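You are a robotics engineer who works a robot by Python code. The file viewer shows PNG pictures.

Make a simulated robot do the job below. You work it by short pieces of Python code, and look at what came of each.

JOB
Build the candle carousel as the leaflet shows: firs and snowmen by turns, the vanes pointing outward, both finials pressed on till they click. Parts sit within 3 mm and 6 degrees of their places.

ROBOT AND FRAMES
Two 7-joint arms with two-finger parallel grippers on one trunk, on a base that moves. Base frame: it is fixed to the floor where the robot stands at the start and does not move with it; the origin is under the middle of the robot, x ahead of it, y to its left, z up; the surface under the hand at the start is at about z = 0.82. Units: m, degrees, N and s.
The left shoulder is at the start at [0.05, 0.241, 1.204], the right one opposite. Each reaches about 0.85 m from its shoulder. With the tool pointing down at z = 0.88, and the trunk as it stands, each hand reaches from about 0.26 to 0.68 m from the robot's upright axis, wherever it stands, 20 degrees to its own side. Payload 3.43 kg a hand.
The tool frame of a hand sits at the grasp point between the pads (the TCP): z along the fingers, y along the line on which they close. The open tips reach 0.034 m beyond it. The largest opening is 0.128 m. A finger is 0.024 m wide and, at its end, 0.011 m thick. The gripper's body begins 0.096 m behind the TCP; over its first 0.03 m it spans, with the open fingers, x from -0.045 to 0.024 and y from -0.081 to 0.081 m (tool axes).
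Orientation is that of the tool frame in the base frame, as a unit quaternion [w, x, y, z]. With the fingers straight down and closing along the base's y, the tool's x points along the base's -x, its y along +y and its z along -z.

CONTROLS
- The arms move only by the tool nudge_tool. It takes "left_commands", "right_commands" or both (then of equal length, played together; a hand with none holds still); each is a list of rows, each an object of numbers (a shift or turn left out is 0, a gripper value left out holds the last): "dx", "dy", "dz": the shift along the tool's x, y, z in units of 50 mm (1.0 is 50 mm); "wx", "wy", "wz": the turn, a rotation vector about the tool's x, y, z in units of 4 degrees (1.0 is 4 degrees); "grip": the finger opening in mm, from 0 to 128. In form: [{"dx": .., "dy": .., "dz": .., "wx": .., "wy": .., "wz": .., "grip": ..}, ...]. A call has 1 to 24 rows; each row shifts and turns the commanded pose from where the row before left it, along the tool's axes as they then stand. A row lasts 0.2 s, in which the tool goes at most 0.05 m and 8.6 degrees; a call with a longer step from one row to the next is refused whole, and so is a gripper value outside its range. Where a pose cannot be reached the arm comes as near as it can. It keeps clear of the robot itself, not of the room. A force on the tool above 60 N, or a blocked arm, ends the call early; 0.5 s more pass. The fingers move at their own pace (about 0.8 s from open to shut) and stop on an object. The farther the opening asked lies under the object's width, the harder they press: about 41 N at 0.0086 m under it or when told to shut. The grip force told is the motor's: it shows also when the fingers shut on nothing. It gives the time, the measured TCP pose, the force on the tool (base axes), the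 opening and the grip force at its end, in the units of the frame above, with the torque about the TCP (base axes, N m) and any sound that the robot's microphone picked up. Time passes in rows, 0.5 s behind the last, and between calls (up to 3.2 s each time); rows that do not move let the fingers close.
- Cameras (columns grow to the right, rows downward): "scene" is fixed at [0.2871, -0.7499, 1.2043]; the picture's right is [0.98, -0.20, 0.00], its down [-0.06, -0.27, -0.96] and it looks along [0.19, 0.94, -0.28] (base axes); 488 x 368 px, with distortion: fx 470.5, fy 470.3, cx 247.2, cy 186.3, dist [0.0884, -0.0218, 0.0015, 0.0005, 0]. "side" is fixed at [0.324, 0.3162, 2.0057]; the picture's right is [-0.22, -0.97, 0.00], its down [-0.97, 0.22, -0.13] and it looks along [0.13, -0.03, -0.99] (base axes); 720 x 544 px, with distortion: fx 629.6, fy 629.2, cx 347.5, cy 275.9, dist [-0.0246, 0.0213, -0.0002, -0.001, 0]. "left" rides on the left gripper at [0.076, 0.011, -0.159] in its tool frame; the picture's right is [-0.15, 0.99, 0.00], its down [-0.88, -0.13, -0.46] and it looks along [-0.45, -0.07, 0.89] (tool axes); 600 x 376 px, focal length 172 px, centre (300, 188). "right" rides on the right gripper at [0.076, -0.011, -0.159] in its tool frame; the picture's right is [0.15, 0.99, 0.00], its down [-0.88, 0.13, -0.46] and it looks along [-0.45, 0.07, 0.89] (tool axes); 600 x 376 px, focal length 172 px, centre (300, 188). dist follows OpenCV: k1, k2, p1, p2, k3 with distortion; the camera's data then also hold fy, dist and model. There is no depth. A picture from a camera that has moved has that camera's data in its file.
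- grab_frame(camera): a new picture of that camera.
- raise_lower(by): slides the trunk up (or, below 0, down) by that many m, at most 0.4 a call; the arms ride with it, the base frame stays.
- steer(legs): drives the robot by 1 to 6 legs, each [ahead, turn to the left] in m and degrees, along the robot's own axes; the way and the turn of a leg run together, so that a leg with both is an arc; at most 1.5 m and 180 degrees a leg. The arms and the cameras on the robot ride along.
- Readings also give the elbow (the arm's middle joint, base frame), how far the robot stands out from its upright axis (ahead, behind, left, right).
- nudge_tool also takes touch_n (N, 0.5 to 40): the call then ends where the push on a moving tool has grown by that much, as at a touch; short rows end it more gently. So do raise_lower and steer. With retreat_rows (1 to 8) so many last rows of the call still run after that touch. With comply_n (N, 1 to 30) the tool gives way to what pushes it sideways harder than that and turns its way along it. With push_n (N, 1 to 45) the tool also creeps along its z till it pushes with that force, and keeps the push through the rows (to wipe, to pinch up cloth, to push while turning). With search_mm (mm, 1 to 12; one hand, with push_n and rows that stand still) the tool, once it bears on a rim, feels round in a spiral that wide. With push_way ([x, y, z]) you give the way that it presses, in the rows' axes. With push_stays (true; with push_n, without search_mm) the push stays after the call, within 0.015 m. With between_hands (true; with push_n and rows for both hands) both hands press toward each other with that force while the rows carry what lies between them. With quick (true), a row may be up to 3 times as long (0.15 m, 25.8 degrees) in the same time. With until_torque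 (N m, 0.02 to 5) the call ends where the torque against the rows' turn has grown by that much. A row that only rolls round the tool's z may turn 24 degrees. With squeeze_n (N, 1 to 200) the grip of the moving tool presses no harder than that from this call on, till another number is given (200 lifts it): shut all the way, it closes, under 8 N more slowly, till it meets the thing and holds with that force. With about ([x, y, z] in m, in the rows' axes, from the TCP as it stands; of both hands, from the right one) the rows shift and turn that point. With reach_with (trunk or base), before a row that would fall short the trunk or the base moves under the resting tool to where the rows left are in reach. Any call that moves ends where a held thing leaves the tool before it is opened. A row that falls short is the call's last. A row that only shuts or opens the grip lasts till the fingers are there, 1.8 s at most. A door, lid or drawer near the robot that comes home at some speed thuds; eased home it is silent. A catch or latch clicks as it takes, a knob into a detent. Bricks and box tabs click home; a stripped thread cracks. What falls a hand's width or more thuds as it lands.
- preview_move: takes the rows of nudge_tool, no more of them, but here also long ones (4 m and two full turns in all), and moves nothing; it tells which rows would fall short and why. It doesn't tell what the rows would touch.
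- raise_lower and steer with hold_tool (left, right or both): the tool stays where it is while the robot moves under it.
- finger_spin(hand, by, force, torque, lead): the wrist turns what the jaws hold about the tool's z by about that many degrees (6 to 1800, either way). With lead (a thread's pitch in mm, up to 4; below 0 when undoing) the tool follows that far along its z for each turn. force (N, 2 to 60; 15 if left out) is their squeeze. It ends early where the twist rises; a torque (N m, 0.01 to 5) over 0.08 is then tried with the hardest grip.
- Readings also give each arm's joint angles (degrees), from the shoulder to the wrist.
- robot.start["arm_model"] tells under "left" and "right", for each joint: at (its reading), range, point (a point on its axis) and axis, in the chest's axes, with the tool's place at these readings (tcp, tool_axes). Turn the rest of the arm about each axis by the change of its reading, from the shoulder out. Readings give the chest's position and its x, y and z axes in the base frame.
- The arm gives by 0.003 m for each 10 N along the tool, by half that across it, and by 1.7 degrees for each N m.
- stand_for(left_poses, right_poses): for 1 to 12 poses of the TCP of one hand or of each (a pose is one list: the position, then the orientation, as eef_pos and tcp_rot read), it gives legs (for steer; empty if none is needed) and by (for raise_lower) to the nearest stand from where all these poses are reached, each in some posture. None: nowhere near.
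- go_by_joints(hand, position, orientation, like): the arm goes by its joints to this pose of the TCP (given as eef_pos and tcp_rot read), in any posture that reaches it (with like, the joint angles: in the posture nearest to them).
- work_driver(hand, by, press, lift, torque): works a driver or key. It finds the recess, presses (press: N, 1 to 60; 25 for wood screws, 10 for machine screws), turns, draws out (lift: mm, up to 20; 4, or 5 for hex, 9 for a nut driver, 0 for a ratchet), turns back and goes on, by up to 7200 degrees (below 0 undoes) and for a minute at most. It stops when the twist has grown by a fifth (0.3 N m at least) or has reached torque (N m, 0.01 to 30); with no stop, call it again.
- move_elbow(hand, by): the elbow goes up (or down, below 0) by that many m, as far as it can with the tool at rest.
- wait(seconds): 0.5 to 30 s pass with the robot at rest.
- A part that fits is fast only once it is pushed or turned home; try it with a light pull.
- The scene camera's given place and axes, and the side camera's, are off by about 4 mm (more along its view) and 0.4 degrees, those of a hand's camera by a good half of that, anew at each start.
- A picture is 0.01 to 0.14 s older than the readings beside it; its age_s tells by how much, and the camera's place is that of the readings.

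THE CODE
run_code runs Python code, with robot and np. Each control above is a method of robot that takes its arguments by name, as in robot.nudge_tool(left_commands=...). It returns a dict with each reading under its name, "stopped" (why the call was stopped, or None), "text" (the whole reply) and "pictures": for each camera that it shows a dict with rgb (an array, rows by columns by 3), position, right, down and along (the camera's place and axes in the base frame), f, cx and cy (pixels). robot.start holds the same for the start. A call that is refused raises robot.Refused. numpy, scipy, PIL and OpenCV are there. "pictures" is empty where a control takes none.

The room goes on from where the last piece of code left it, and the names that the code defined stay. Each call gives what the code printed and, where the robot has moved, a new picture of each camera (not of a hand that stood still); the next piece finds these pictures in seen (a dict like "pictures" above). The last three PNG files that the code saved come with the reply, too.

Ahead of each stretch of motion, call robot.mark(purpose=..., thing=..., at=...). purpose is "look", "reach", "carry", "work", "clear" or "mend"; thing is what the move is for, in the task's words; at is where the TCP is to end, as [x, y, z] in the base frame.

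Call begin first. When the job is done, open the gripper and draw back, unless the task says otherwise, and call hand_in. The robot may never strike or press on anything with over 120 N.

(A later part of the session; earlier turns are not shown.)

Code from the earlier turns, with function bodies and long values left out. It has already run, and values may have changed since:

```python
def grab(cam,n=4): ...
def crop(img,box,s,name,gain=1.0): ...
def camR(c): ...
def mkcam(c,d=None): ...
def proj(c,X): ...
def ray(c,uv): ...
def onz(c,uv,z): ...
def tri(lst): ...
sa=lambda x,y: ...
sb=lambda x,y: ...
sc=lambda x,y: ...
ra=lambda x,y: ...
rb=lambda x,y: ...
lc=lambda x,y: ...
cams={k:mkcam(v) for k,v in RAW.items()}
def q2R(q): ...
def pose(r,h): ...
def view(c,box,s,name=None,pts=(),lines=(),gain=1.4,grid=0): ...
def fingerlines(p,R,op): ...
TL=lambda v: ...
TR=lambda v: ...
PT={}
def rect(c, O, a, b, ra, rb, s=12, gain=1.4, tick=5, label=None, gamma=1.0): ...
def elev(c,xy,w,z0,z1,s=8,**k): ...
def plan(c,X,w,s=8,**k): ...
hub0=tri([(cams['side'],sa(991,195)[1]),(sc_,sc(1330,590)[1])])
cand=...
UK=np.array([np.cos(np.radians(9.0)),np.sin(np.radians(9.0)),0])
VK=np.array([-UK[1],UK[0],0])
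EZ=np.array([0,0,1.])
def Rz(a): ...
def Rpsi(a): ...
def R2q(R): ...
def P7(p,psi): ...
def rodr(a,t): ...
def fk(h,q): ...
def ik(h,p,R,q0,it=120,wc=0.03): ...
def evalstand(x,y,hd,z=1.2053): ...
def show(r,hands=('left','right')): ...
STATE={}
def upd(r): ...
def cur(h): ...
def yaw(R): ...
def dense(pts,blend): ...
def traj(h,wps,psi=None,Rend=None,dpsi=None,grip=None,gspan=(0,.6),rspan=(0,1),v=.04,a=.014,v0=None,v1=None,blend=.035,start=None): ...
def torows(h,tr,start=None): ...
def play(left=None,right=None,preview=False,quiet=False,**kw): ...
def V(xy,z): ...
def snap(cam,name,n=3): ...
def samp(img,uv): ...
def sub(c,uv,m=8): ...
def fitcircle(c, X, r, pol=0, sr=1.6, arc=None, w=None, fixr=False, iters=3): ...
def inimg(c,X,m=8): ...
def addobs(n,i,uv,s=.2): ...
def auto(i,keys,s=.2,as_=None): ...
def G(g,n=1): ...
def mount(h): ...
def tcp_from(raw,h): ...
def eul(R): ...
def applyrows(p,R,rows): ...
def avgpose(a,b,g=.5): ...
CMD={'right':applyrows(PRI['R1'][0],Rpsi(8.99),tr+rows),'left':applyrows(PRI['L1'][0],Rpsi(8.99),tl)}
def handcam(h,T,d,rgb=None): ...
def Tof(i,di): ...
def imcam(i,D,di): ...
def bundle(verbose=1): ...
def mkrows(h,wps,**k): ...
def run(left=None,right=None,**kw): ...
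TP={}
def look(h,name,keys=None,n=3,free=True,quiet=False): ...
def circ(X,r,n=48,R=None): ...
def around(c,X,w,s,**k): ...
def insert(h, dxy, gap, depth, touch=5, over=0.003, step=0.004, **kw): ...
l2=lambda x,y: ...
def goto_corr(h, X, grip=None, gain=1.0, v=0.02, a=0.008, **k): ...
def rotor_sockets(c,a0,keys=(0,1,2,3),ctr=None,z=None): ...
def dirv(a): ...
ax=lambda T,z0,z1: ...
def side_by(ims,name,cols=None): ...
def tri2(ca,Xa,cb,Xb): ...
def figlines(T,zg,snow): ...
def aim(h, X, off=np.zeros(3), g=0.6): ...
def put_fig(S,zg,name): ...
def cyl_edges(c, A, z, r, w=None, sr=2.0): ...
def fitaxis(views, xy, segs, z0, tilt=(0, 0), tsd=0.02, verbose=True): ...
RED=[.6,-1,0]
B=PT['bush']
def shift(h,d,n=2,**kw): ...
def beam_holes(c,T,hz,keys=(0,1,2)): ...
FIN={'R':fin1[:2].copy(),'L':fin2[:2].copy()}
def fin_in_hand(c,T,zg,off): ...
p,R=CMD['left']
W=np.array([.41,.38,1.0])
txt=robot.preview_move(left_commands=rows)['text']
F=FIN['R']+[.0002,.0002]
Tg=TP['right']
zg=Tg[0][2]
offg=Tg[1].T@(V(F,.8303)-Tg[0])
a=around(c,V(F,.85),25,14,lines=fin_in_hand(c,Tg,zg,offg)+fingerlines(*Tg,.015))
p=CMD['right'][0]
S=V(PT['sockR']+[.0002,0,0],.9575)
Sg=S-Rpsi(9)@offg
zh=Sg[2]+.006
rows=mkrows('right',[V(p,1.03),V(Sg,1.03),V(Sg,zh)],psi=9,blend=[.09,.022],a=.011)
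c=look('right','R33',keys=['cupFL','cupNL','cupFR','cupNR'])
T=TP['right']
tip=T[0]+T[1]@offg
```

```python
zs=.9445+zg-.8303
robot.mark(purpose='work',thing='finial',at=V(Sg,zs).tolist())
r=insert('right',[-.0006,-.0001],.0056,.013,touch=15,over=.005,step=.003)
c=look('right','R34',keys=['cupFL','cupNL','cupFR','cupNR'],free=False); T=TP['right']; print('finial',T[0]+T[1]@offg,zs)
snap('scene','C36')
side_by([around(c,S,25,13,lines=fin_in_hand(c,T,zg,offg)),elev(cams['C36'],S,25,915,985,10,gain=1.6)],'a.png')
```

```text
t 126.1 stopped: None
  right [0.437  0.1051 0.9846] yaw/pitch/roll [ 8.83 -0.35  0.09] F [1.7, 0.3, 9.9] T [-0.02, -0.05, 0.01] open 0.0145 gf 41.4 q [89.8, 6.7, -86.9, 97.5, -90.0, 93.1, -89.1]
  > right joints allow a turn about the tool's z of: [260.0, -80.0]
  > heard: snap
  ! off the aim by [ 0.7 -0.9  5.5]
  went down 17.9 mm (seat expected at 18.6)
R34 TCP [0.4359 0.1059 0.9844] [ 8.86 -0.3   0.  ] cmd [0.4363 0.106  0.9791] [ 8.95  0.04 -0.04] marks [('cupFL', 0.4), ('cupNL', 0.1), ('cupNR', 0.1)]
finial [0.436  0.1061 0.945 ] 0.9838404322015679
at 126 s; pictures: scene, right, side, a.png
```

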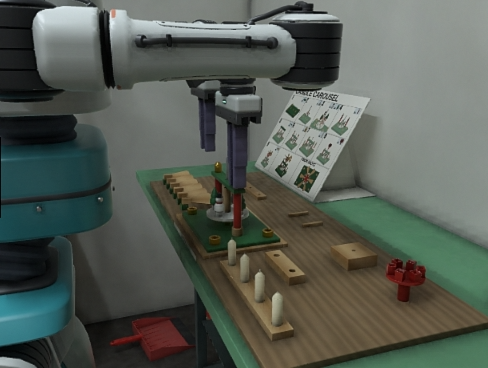

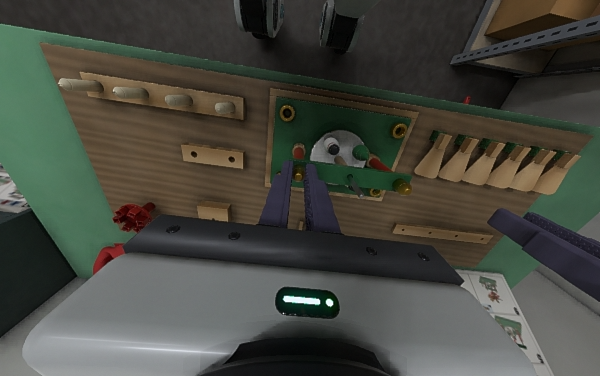

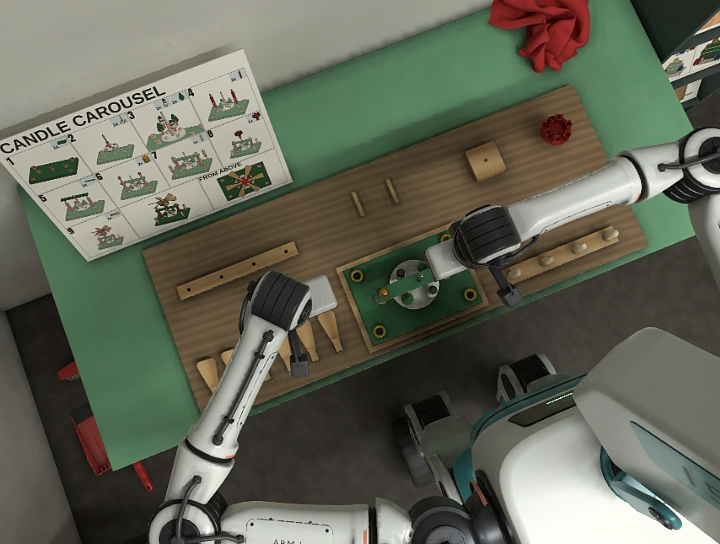

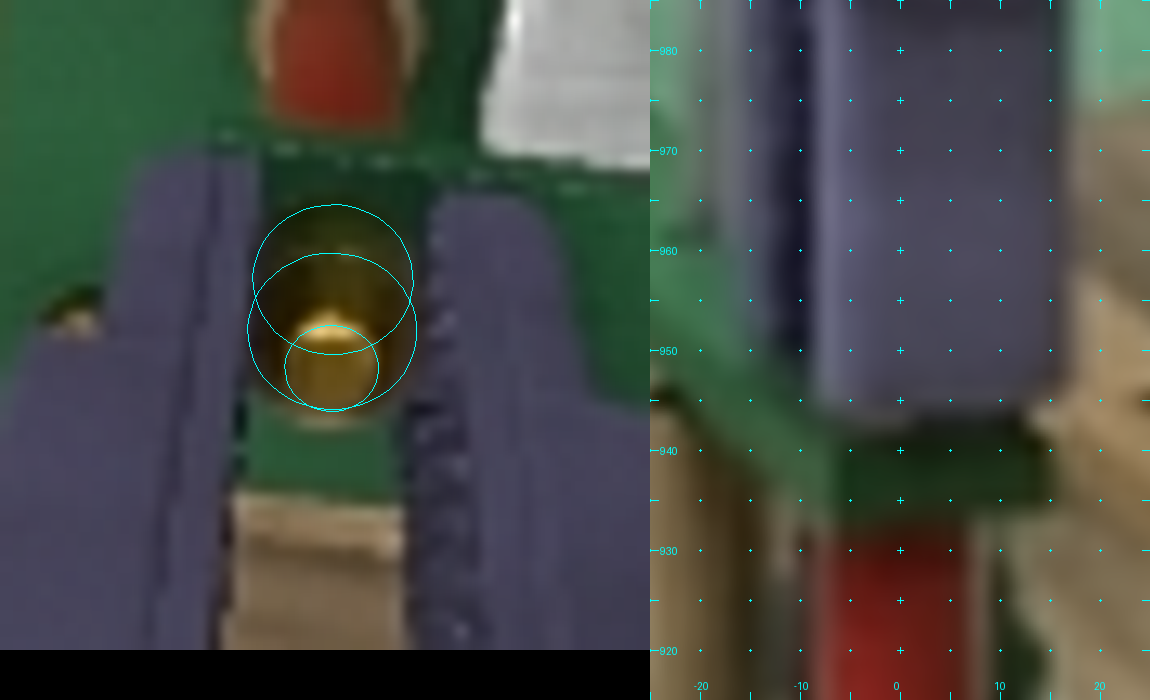

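```python
p,R=CMD['right']; up=.9844+.0025-p[2]
r=run(right=torows('right',[(p+EZ*up*k/2,R,None) for k in range(1,3)],start=(p,R)))
c=look('right','R35',keys=['cupFL','cupNL','cupFR','cupNR'],free=False)
snap('scene','C37')
side_by([elev(cams[k],S,25,850,975,7,gain=1.8) for k in('C36','C37')],'a.png')
CAND=[]
for k in range(4):
    CAND.append(fitaxis(['scene','R4','R5','L12','L9','R20','R33','R34'],cand[k],[(np.arange(.848,.879,.004),.0073,[0,.3,1])],.86,tsd=.01))
side_by([elev(cams[i],CAND[k][:2],12,830,895,10,gain=1.3) for i in('scene','L12') for k in range(4)],'b.png',8)
```

```text
t 126.8 stopped: None
  right [0.4355 0.1055 0.9864] yaw/pitch/roll [ 8.95 -0.01  0.11] F [0.7, 0.9, -1.0] T [0.11, -0.06, -0.04] open 0.0145 gf 40.9 q [90.1, 6.8, -86.6, 97.4, -89.5, 93.3, -89.3]
  > right joints allow a turn about the tool's z of: [260.0, -80.0]
R35 TCP [0.4362 0.1056 0.9865] [ 8.95 -0.07  0.08] cmd [0.4362 0.1059 0.9868] [ 8.95  0.03 -0.01] marks [('cupNR', 0.2)]
axis at z=0.860 [ 0.4055 -0.0154] tilt deg [ 0.16 -0.03] {'scene': (6, 0.01, 7.0), 'R4': (8, 0.19, 7.1), 'R5': (8, 0.19, 7.0), 'L12': (5, -0.29, 7.7), 'L9': (7, -0.12, 7.6), 'R20': (8, -0.1, 7.1), 'R33': (8, 0.04, 7.0), 'R34': (8, -0.04, 7.0)}
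axis at z=0.860 [ 0.4156 -0.0783] tilt deg [0.39 0.33] {'scene': (8, 0.09, 6.8), 'R4': (8, 0.2, 7.4), 'R5': (6, -0.03, 7.5), 'L12': (6, -0.29, 7.8), 'L9': (7, -0.01, 7.3), 'R20': (8, 0.18, 7.0), 'R33': (7, -0.05, 7.4), 'R34': (7, -0.03, 7.5)}
axis at z=0.860 [ 0.4264 -0.1428] tilt deg [0.21 0.14] {'scene': (7, 0.17, 7.0), 'R4': (6, 0.12, 7.6), 'R5': (5, 0.27, 7.6), 'L12': (5, -0.19, 7.7), 'L9': (4, 0.17, 7.5), 'R20': (6, -0.31, 7.8), 'R33': (4, 0.18, 7.6), 'R34': (6, -0.23, 7.8)}
axis at z=0.860 [ 0.4366 -0.2057] tilt deg [0.04 0.03] {'scene': (3, -0.08, 6.5), 'R4': (2, 0.21, 7.6), 'L12': (4, 0.13, 7.4), 'R20': (7, -0.06, 7.7), 'R33': (6, -0.09, 7.8), 'R34': (8, -0.2, 7.8)}
at 127 s; pictures: scene, side, a.png, b.png
```

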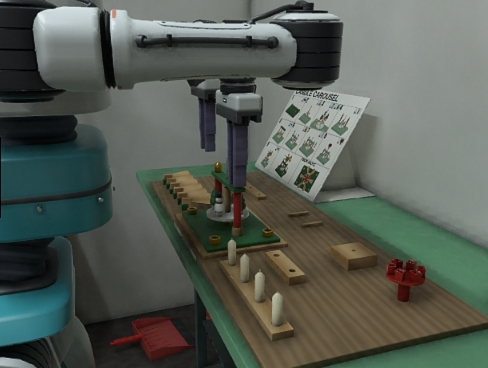

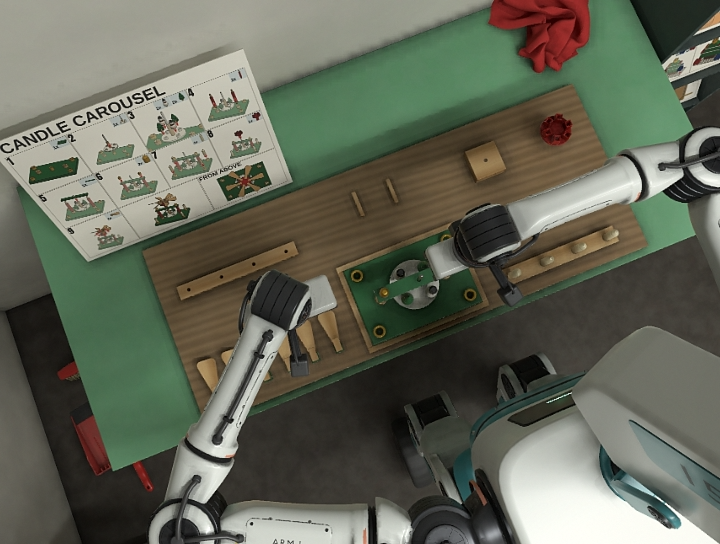

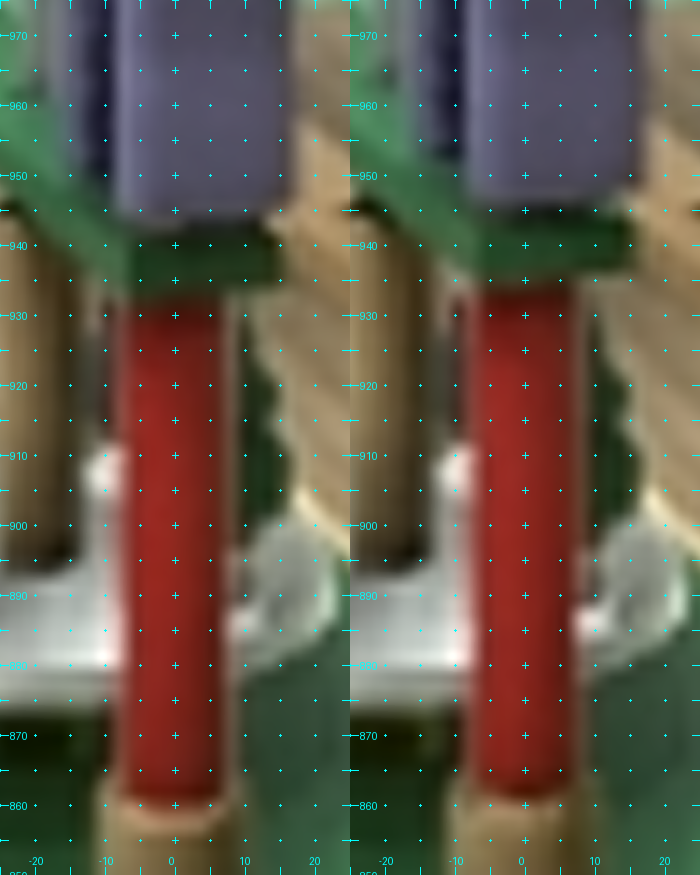

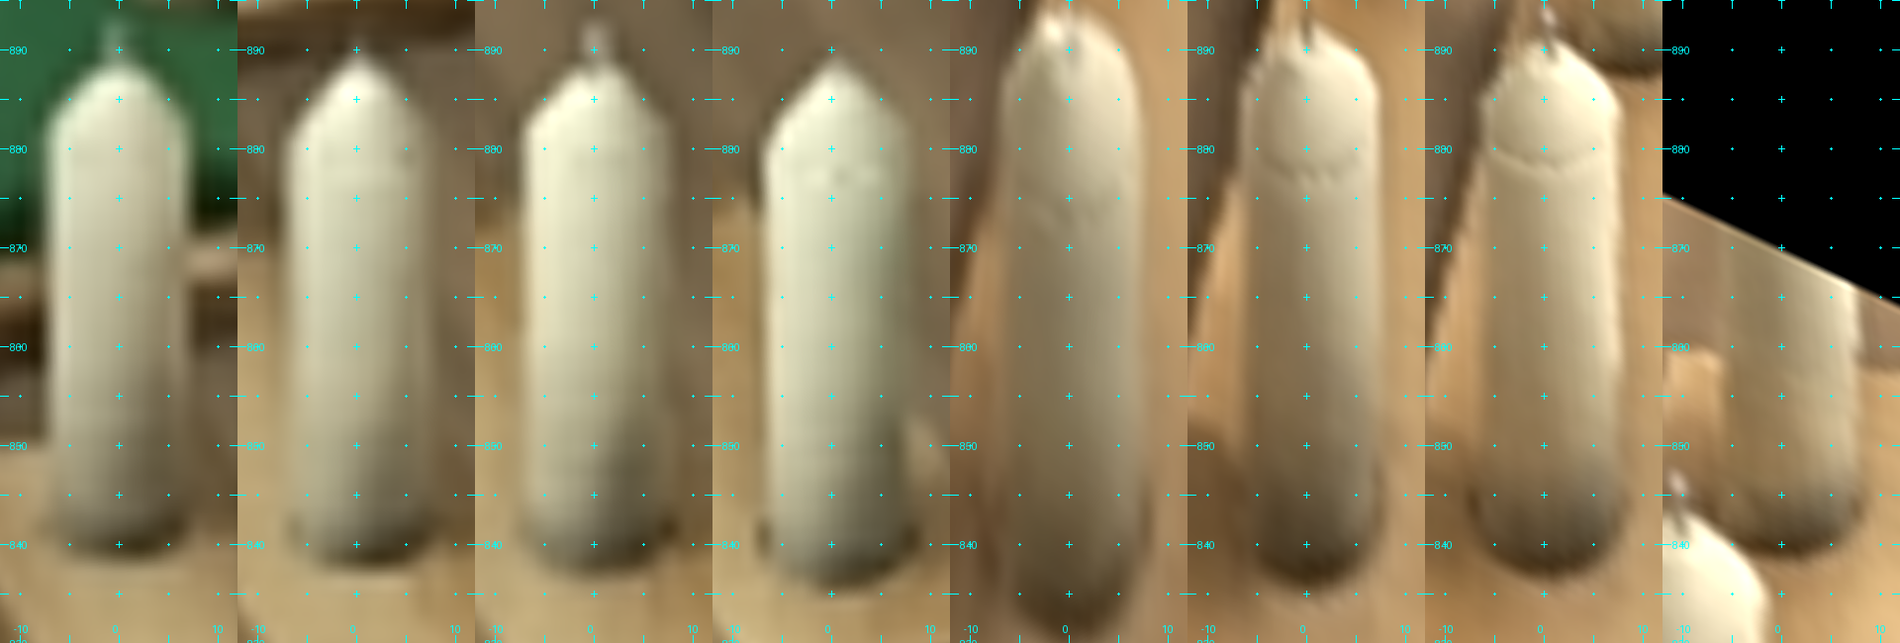

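```python
p,R=CMD['right']
r=run(right=torows('right',[(p+np.array([0,0,-.0036])*k/2,R,None) for k in range(1,3)],start=(p,R)))
assert STATE['right_eef_pos'][2]<.9860
CW=[0,.3,1]
CP=[np.array(x) for x in[(.4055,-.0152),(.4157,-.0790),(.4262,-.1430),(.4365,-.2068)]]
p=CMD['right'][0]; F=CP[2]
robot.mark(purpose='clear',thing='finial',at=V(F,.92).tolist())
rows=G(30)+mkrows('right',[V(p,1.025),V(F,.99),V(F,.92)],psi=9,blend=[.012,.04],a=.012)
r=run(right=rows)
c=look('right','R36',keys=['cupFR','cupNR']); T=TP['right']
x=fitaxis(['R36','scene'],F,[(np.arange(.85,.879,.004),.0073,CW)],.86,tsd=.002)
a=around(c,V(F,.86),30,11,lines=[circ(V(x,.8415),.0072),circ(V(x,.881),.0072)]+fingerlines(*T,.030),pts=[V(x,.889)])
snap('scene','C38'); snap('side','S14'); look('left','L39',keys=['cupFL','cupNL','cupNR'],free=False,quiet=True)
side_by([a,elev(cams['C38'],B,45,850,1000,5,gain=1.6),elev(cams['C38'],PT['sockR'],20,850,1000,5,gain=1.6),elev(cams['C38'],PT['sockL'],20,850,1000,5,gain=1.6)],'a.png')
```

```text
t 127.5 stopped: None
  right [0.4367 0.1057 0.9849] yaw/pitch/roll [ 8.95 -0.13  0.22] F [0.4, 1.3, 1.3] T [0.12, -0.03, 0.05] open 0.0145 gf 40.7 q [89.8, 7.0, -86.9, 97.9, -89.9, 93.0, -89.1]
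  > right joints allow a turn about the tool's z of: [260.0, -80.0]
t 131.4 stopped: None
  right [ 0.425  -0.1429  0.9208] yaw/pitch/roll [ 9.06 -0.01  0.11] F [-0.5, -0.5, -0.2] T [-0.01, -0.01, 0.02] open 0.0294 gf 0.1 q [80.5, 56.3, -89.3, 132.3, -98.8, 88.2, -103.9]
  > right joints allow a turn about the tool's z of: [280.0, -70.0]
R36 TCP [ 0.4256 -0.1425  0.9203] [ 8.99 -0.05  0.03] cmd [ 0.426  -0.143   0.9201] [ 9.01 -0.    0.02] marks [('cupFR', 0.1), ('cupNR', 0.1)]
axis at z=0.860 [ 0.4262 -0.1445] tilt deg [-0.   -0.01] {'R36': (8, 0.02, 6.6), 'scene': (7, -0.07, 7.0)}
at 131 s; pictures: scene, right, side, a.png
```

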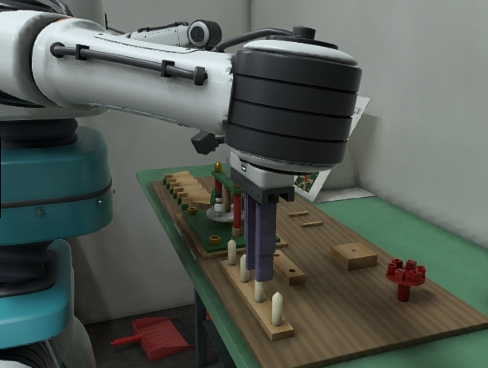

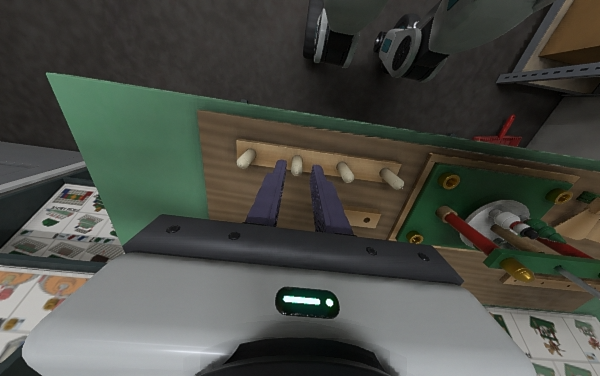

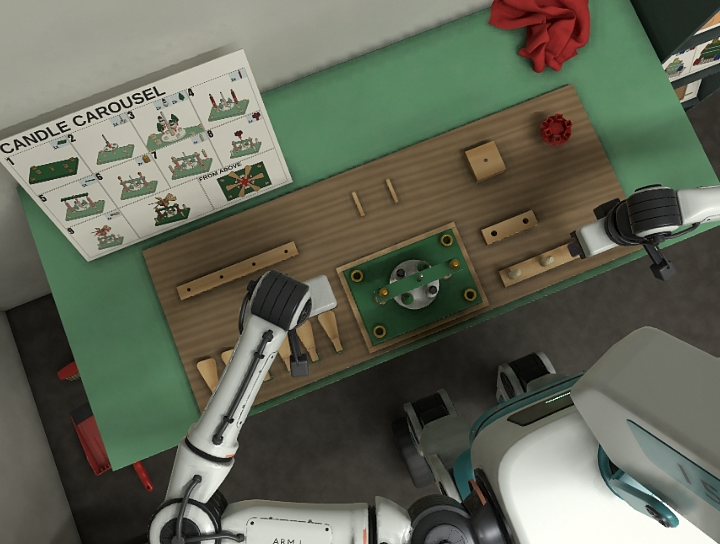

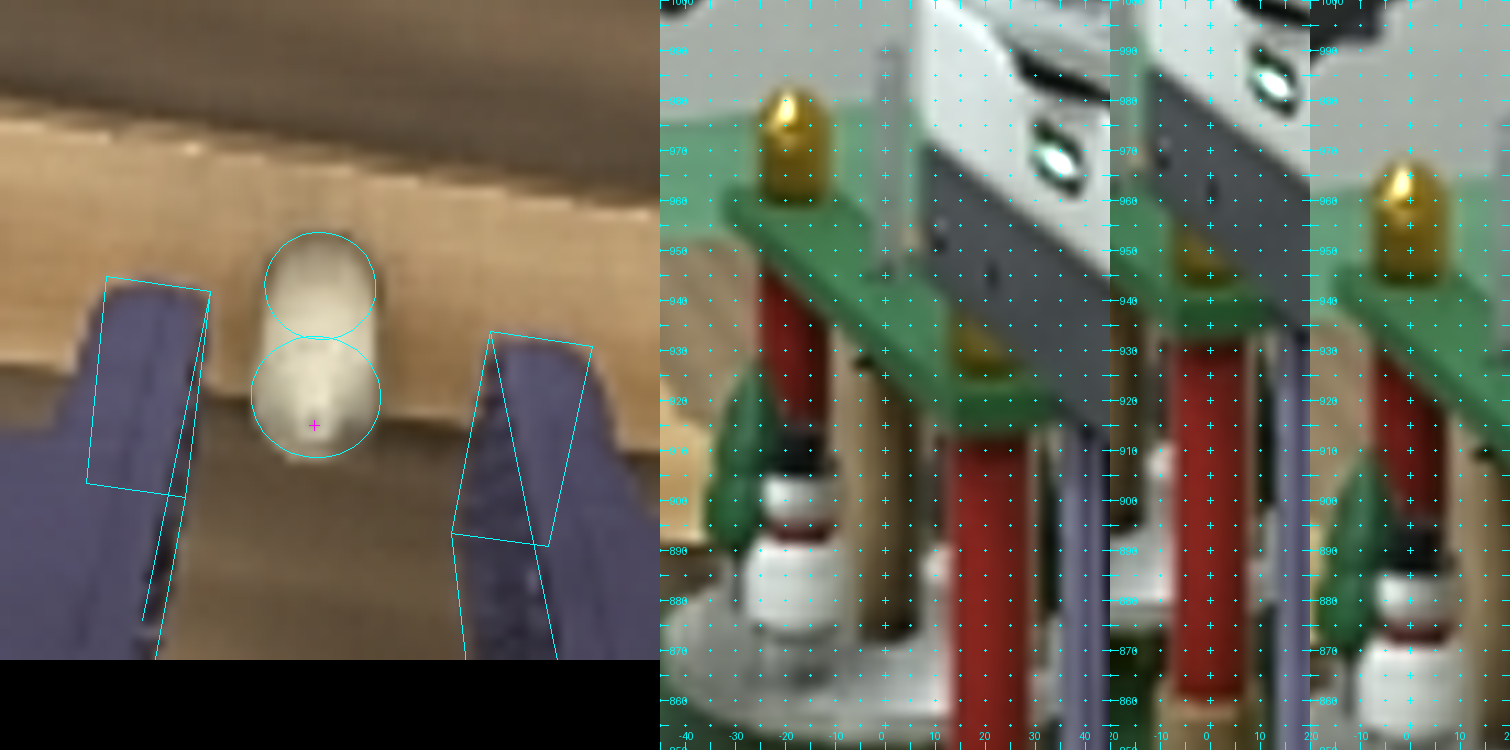

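```python
NS=[100]
def nm(p): NS[0]+=1; return p+str(NS[0])
def pick_candle(h,F,keys):
    robot.mark(purpose='reach',thing='candle',at=V(F,.892).tolist())
    r=run(**{h:goto_corr(h,V(F,.892),gain=.7)+G(0)},squeeze_n=18)
    c=look(h,nm(h[0].upper()),keys=keys,free=False); Tg=TP[h]
    assert .011<STATE[h+'_opening']<.017
    off=Tg[1].T@(V(F,.8303)-Tg[0]); print('foot in tool',off); off[1]=.0002
    return off
def hover_candle(h,off,S,keys,other=()):
    n1=nm(h[0].upper()); c=look(h,n1,keys=keys); T=TP[h]; tip=T[0]+T[1]@off; n2=nm('C'); snap('scene',n2)
    print('foot by hand',tip,'cup',S)
    side_by([around(c,V(S,.89),32,10,pts=[S],lines=[circ(S,.011),circ(tip,.007)]),elev(cams[n2],S,20,845,910,10,gain=1.4)],'a.png')
    return fitaxis([n1,n2],tip,[(np.arange(tip[2]+.004,tip[2]+.022,.003),.007,CW)],tip[2],tsd=.003),tip
F=x[:2]; off=pick_candle('right',F,['cupFR','cupNR'])
p=CMD['right'][0]; S=PT['cupFR']; Sg=S-Rpsi(9)@off+EZ*.008
robot.mark(purpose='carry',thing='candle',at=Sg.tolist())
r=run(right=mkrows('right',[V(p,.97),V(Sg,.965),Sg],psi=9,blend=[.035,.025],a=.012))
x,tip=hover_candle('right',off,S,['cupNR','cupNL','cupFL'])
```

```text
t 134.2 stopped: None
  right [ 0.4273 -0.1438  0.8922] yaw/pitch/roll [ 9.06 -0.01  0.11] F [-0.4, 0.2, 0.1] T [-0.02, 0.0, 0.02] open 0.013 gf 16.0 q [77.0, 56.2, -91.5, 131.0, -103.5, 85.6, -104.6]
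  > right joints allow a turn about the tool's z of: [280.0, -70.0]
R101 TCP [ 0.4265 -0.1439  0.8921] [ 9.04 -0.02  0.02] cmd [ 0.4265 -0.1442  0.8919] [ 9.01 -0.01  0.04] marks [('cupNR', 0.1)]
foot in tool [ 0.0004 -0.0005  0.0618]
t 136.9 stopped: None
  right [0.4943 0.0898 0.9272] yaw/pitch/roll [ 9.06 -0.01  0.11] F [-0.2, -0.3, -0.4] T [0.01, -0.02, 0.01] open 0.013 gf 16.0 q [82.9, 9.9, -88.7, 89.2, -97.0, 90.0, -100.8]
  > right joints allow a turn about the tool's z of: [280.0, -70.0]
R102 TCP [0.495  0.0895 0.9276] [ 9.01 -0.05  0.02] cmd [0.4949 0.0893 0.9277] [ 9.01 -0.    0.02] marks [('cupNR', 0.1)]
foot by hand [0.4946 0.0897 0.8659] cup [0.4945 0.0894 0.858 ]
axis at z=0.866 [0.4915 0.089 ] tilt deg [-0.02  0.02] {'R102': (6, 0.09, 6.2), 'C103': (3, -0.64, 6.3)}
at 137 s; pictures: scene, right, side, a.png
```

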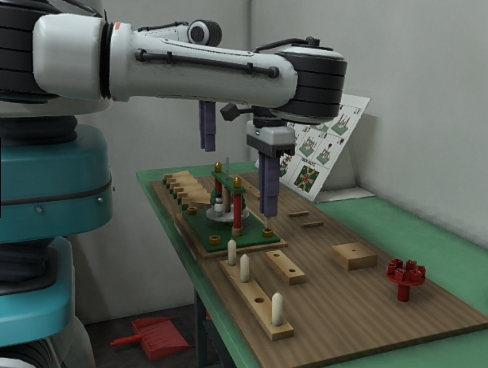

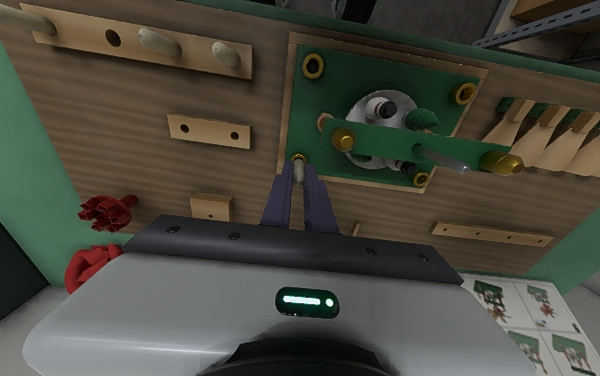

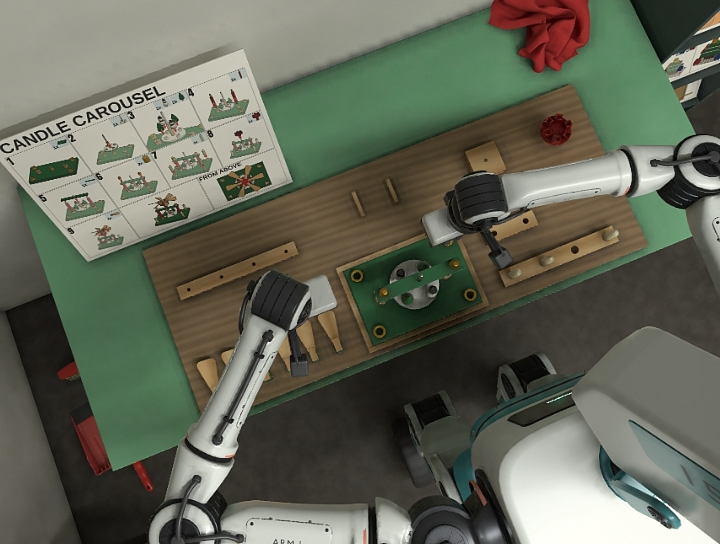

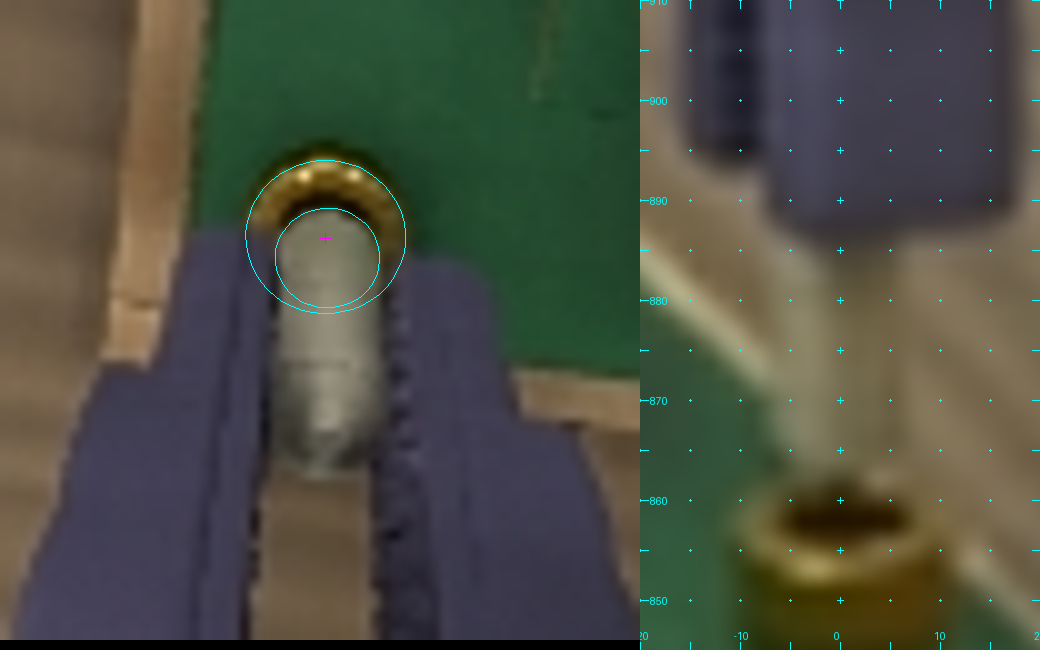

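```python
def put_candle(h,off,S,d=None):
    zs=.846+off[2]; d=aim(h,S,off) if d is None else d
    robot.mark(purpose='carry',thing='candle',at=V(S,zs).tolist())
    r=insert(h,d,TP[h][0][2]-off[2]-.858,.012,touch=6,over=.002,step=.004)
    ok=STATE[h+'_eef_pos'][2]<zs+.0025; print('seat',zs,ok); return ok
ok=put_candle('right',off,S)
if ok:
    p=CMD['right'][0]; F=CP[3]+[0,-.0015]
    robot.mark(purpose='clear',thing='candle',at=V(F,.92).tolist())
    r=run(right=G(28)+mkrows('right',[V(p,.97),V(F,.965),V(F,.92)],psi=9,blend=[.014,.03],a=.012))
    c=look('right','R37',keys=['cupNR']); T=TP['right']
    x=fitaxis(['R37','scene'],F,[(np.arange(.85,.879,.004),.0069,CW)],.86,tsd=.002)
    a=around(c,V(F,.86),30,11,lines=[circ(V(x,.8415),.007),circ(V(x,.881),.007)]+fingerlines(*T,.028),pts=[V(x,.889)])
    snap('scene','C39')
    side_by([a,elev(cams['C39'],S,20,840,920,8,gain=1.6)],'a.png')
```

```text
offset seen [-0.  -0.3] by command [ 0.1 -0.2]
t 138.4 stopped: None
  right [0.4948 0.0878 0.9088] yaw/pitch/roll [ 9.06 -0.01  0.11] F [-1.2, 1.1, 5.6] T [-0.01, 0.0, 0.03] open 0.013 gf 16.0 q [81.2, 9.9, -90.0, 88.6, -98.6, 88.3, -101.2]
  > right joints allow a turn about the tool's z of: [280.0, -70.0]
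  went down 18.8 mm (seat expected at 19.9)
seat 0.9077547223085544 True
t 142.4 stopped: None
  right [ 0.4368 -0.2094  0.92  ] yaw/pitch/roll [9.06 0.11 0.01] F [0.8, 0.4, 0.0] T [0.03, 0.0, 0.03] open 0.028 gf 0.2 q [76.4, 69.9, -85.4, 132.2, -98.9, 87.1, -117.7]
  > right joints allow a turn about the tool's z of: [290.0, -50.0]
R37 TCP [ 0.4363 -0.209   0.9203] [9.   0.1  0.02] cmd [ 0.4365 -0.2085  0.92  ] [9.01 0.02 0.  ] marks [('cupNR', 0.1)]
axis at z=0.860 [ 0.4356 -0.2088] tilt deg [ 0.   -0.01] {'R37': (8, -0.0, 6.6), 'scene': (3, -0.02, 6.4)}
at 142 s; pictures: scene, right, side, a.png
```

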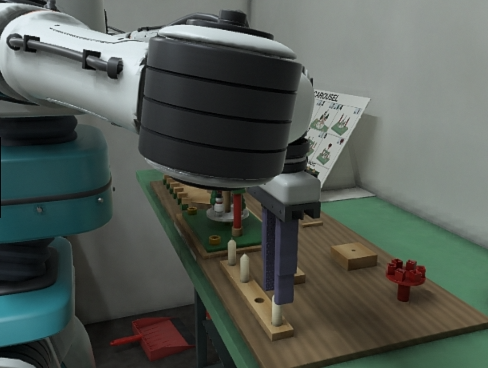

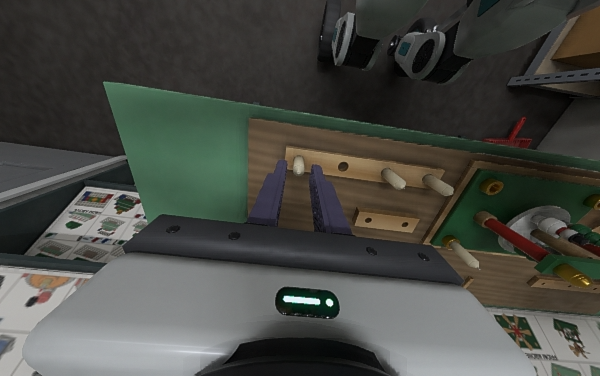

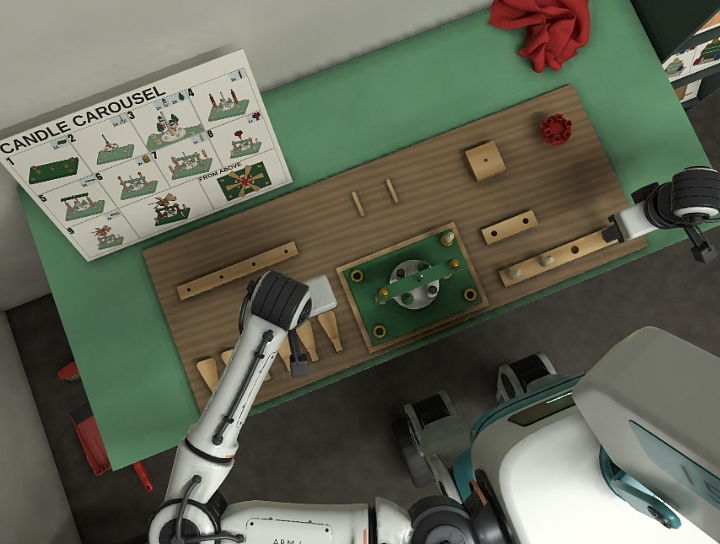

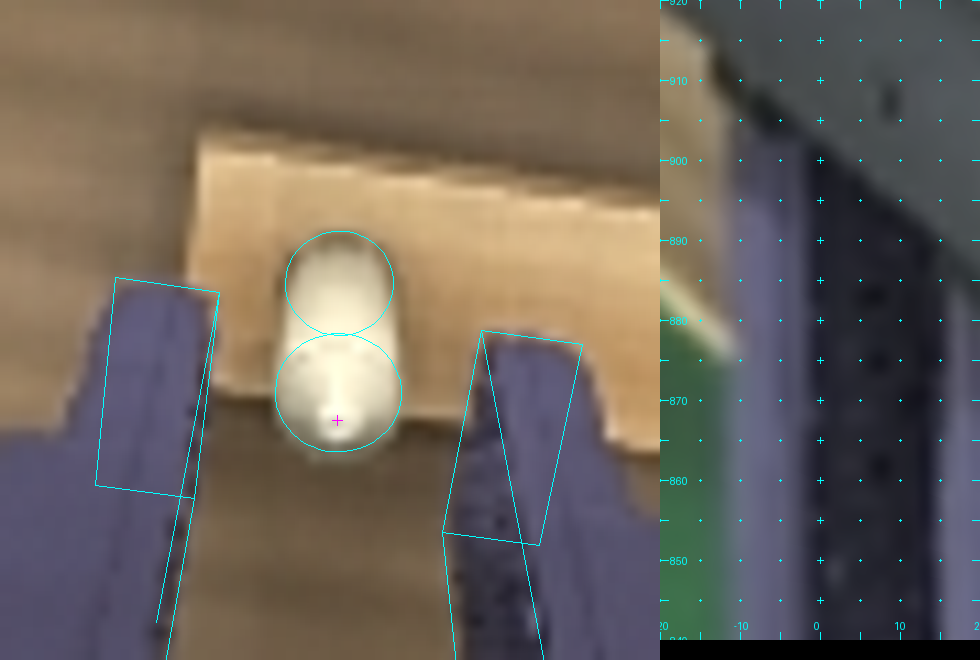

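```python
F=np.array([.4363,-.2087]); off=pick_candle('right',F,['cupNR'])
p=CMD['right'][0]; S=PT['cupNR']; Sg=S-Rpsi(9)@off+EZ*.008
rows=mkrows('right',[V(p,.978),V(Sg,.975),Sg],psi=9,blend=[.035,.03],a=.012)
txt=robot.preview_move(right_commands=rows)['text']; print(txt,len(rows))
if 'every row' in txt:
    robot.mark(purpose='carry',thing='candle',at=Sg.tolist())
    r=run(right=rows)
    x,tip=hover_candle('right',off,S,['cupNL','sockR'])
```

```text
t 144.7 stopped: None
  right [ 0.4374 -0.2086  0.8921] yaw/pitch/roll [ 8.95  0.24 -0.1 ] F [-0.1, 0.1, 0.3] T [0.02, 0.01, -0.02] open 0.013 gf 16.0 q [72.8, 69.1, -87.5, 130.9, -103.3, 83.9, -117.7]
  > right joints allow a turn about the tool's z of: [290.0, -50.0]
R104 TCP [ 0.4364 -0.2086  0.8926] [ 8.98  0.25 -0.04] cmd [ 0.4366 -0.2085  0.8918] [ 9.    0.07 -0.01] marks [('cupNR', 0.0)]
foot in tool [-0.0002 -0.0001  0.0623]
every row is in reach 13
t 147.8 stopped: None
  right [0.3848 0.0712 0.9271] yaw/pitch/roll [ 8.95  0.24 -0.1 ] F [-1.5, -0.1, -0.5] T [-0.04, -0.01, 0.0] open 0.0129 gf 15.5 q [82.9, 11.6, -90.5, 111.9, -97.0, 90.8, -79.7]
  > right joints allow a turn about the tool's z of: [260.0, -90.0]
R105 TCP [0.3851 0.0706 0.9268] [ 9.    0.22 -0.11] cmd [0.3859 0.0716 0.9282] [ 8.99  0.04 -0.01] marks []
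foot by hand [0.385  0.0707 0.8645] cup [0.3862 0.0718 0.8581]
axis at z=0.865 [0.3859 0.0715] tilt deg [-0.    0.01] {'R105': (7, 0.0, 6.4), 'C106': (7, -0.01, 7.1)}
at 148 s; pictures: scene, right, side, a.png
```

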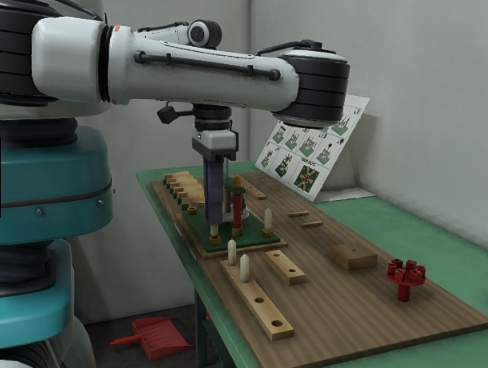

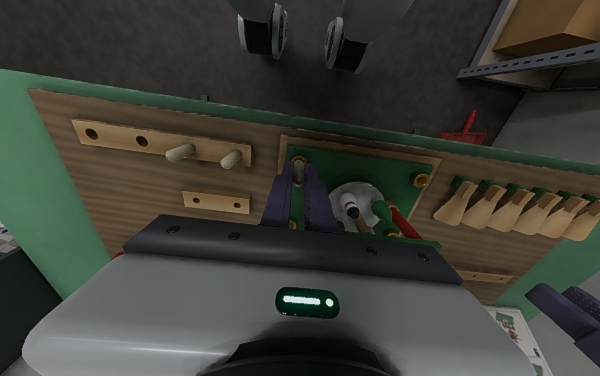

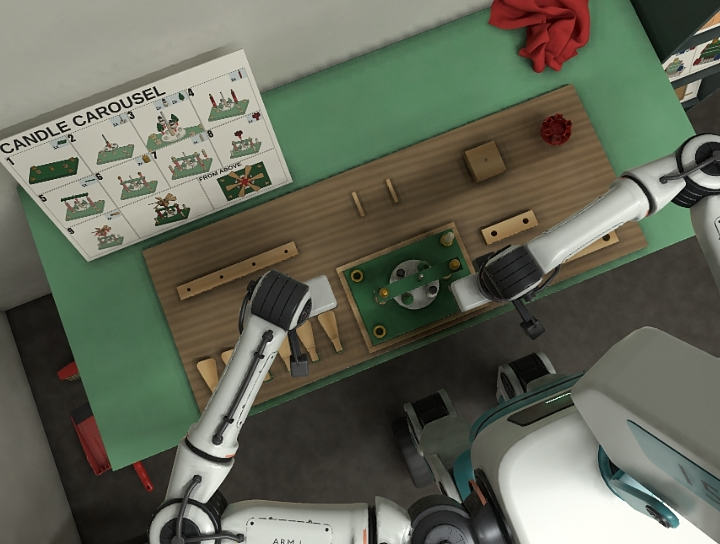

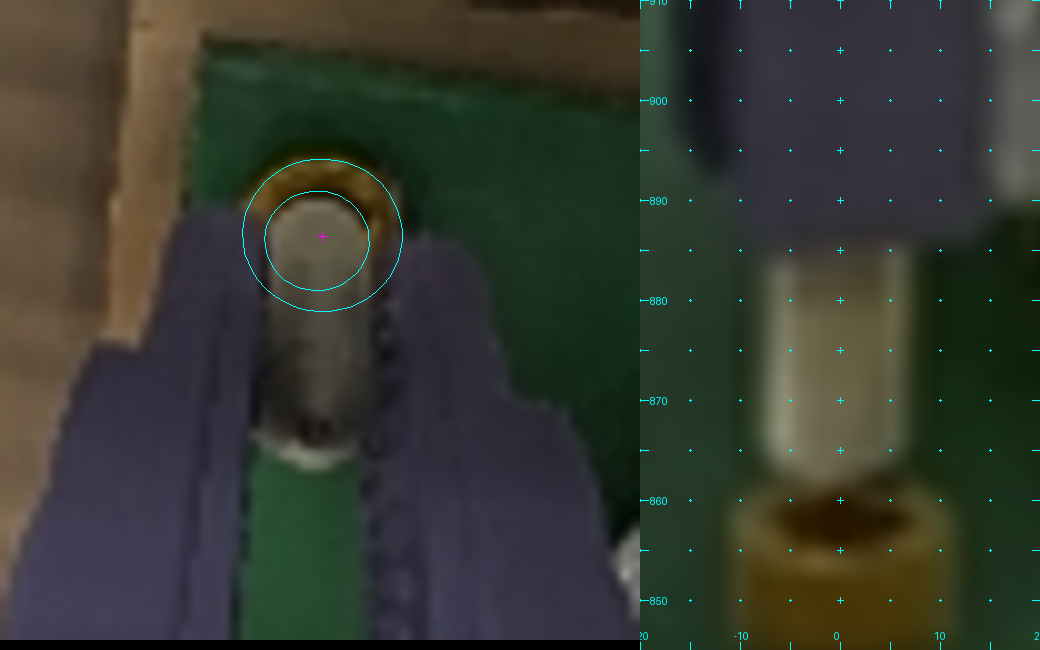

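```python
ok=put_candle('right',off,S,d=[.0003,.0003])
if ok:
    HUB=fitaxis(['scene','R31','R4','R14','L20','L37'],hub0,[(np.arange(.836,.850,.003),.0085,RED)],.84,tsd=1e-4)[:2]
    p=CMD['right'][0]
    rows=G(28)+mkrows('right',[V(p,.975),[.43,0.0,.985],V(HUB,.985),V(HUB,.935)],psi=9,blend=[.014,.04,.04],a=.012,grip=72,gspan=(.35,1))
    txt=robot.preview_move(right_commands=rows)['text']; print(txt,len(rows))
    if 'every row' in txt:
        robot.mark(purpose='clear',thing='candle',at=V(HUB,.935).tolist())
        r=run(right=rows)
        c=look('right','R38',keys=[]); T=TP['right']
        snap('scene','C40')
        side_by([plan(c,V(HUB,.885),36,10,gain=2.6),around(c,V(HUB,.87),45,8,gain=2.2,lines=fingerlines(*T,.072))],'a.png')
        side_by([elev(cams['C40'],PT[k],20,840,920,8,gain=1.4) for k in('cupNR','cupFR')]+[elev(cams['R31'],HUB,35,820,900,8,gain=2.5),elev(cams['scene'],HUB,35,820,900,8,gain=2.2)],'b.png')
```

```text
t 149.3 stopped: None
  right [0.3867 0.071  0.9093] yaw/pitch/roll [ 9.06 -0.21 -0.25] F [-0.8, 0.6, 0.8] T [0.0, 0.03, -0.02] open 0.0129 gf 16.1 q [81.3, 11.2, -92.6, 111.1, -99.6, 89.3, -80.0]
  > right joints allow a turn about the tool's z of: [260.0, -90.0]
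  went down 17.5 mm (seat expected at 18.5)
seat 0.9082861140692282 True
axis at z=0.840 [ 0.651  -0.1591] tilt deg [0. 0.] {'scene': (5, -0.06, 8.6), 'R31': (3, 0.08, 8.5), 'R4': (5, -0.24, 8.3), 'R14': (3, 0.46, 7.5), 'L20': (5, -0.32, 8.2), 'L37': (5, 0.21, 8.0)}
every row is in reach 15
t 153.2 stopped: None
  right [ 0.6515 -0.1577  0.9338] yaw/pitch/roll [9.18 0.22 0.13] F [-0.1, 0.1, -0.5] T [-0.01, 0.0, 0.02] open 0.0717 gf 0.1 q [83.2, 39.5, -85.2, 77.8, -95.0, 89.4, -142.1]
  > right joints allow a turn about the tool's z of: [310.0, -30.0]
R38 TCP [ 0.6515 -0.158   0.9344] [9.2  0.16 0.17] cmd [ 0.6511 -0.1589  0.9348] [9.03 0.03 0.02] marks []
at 153 s; pictures: scene, right, side, a.png, b.png
```

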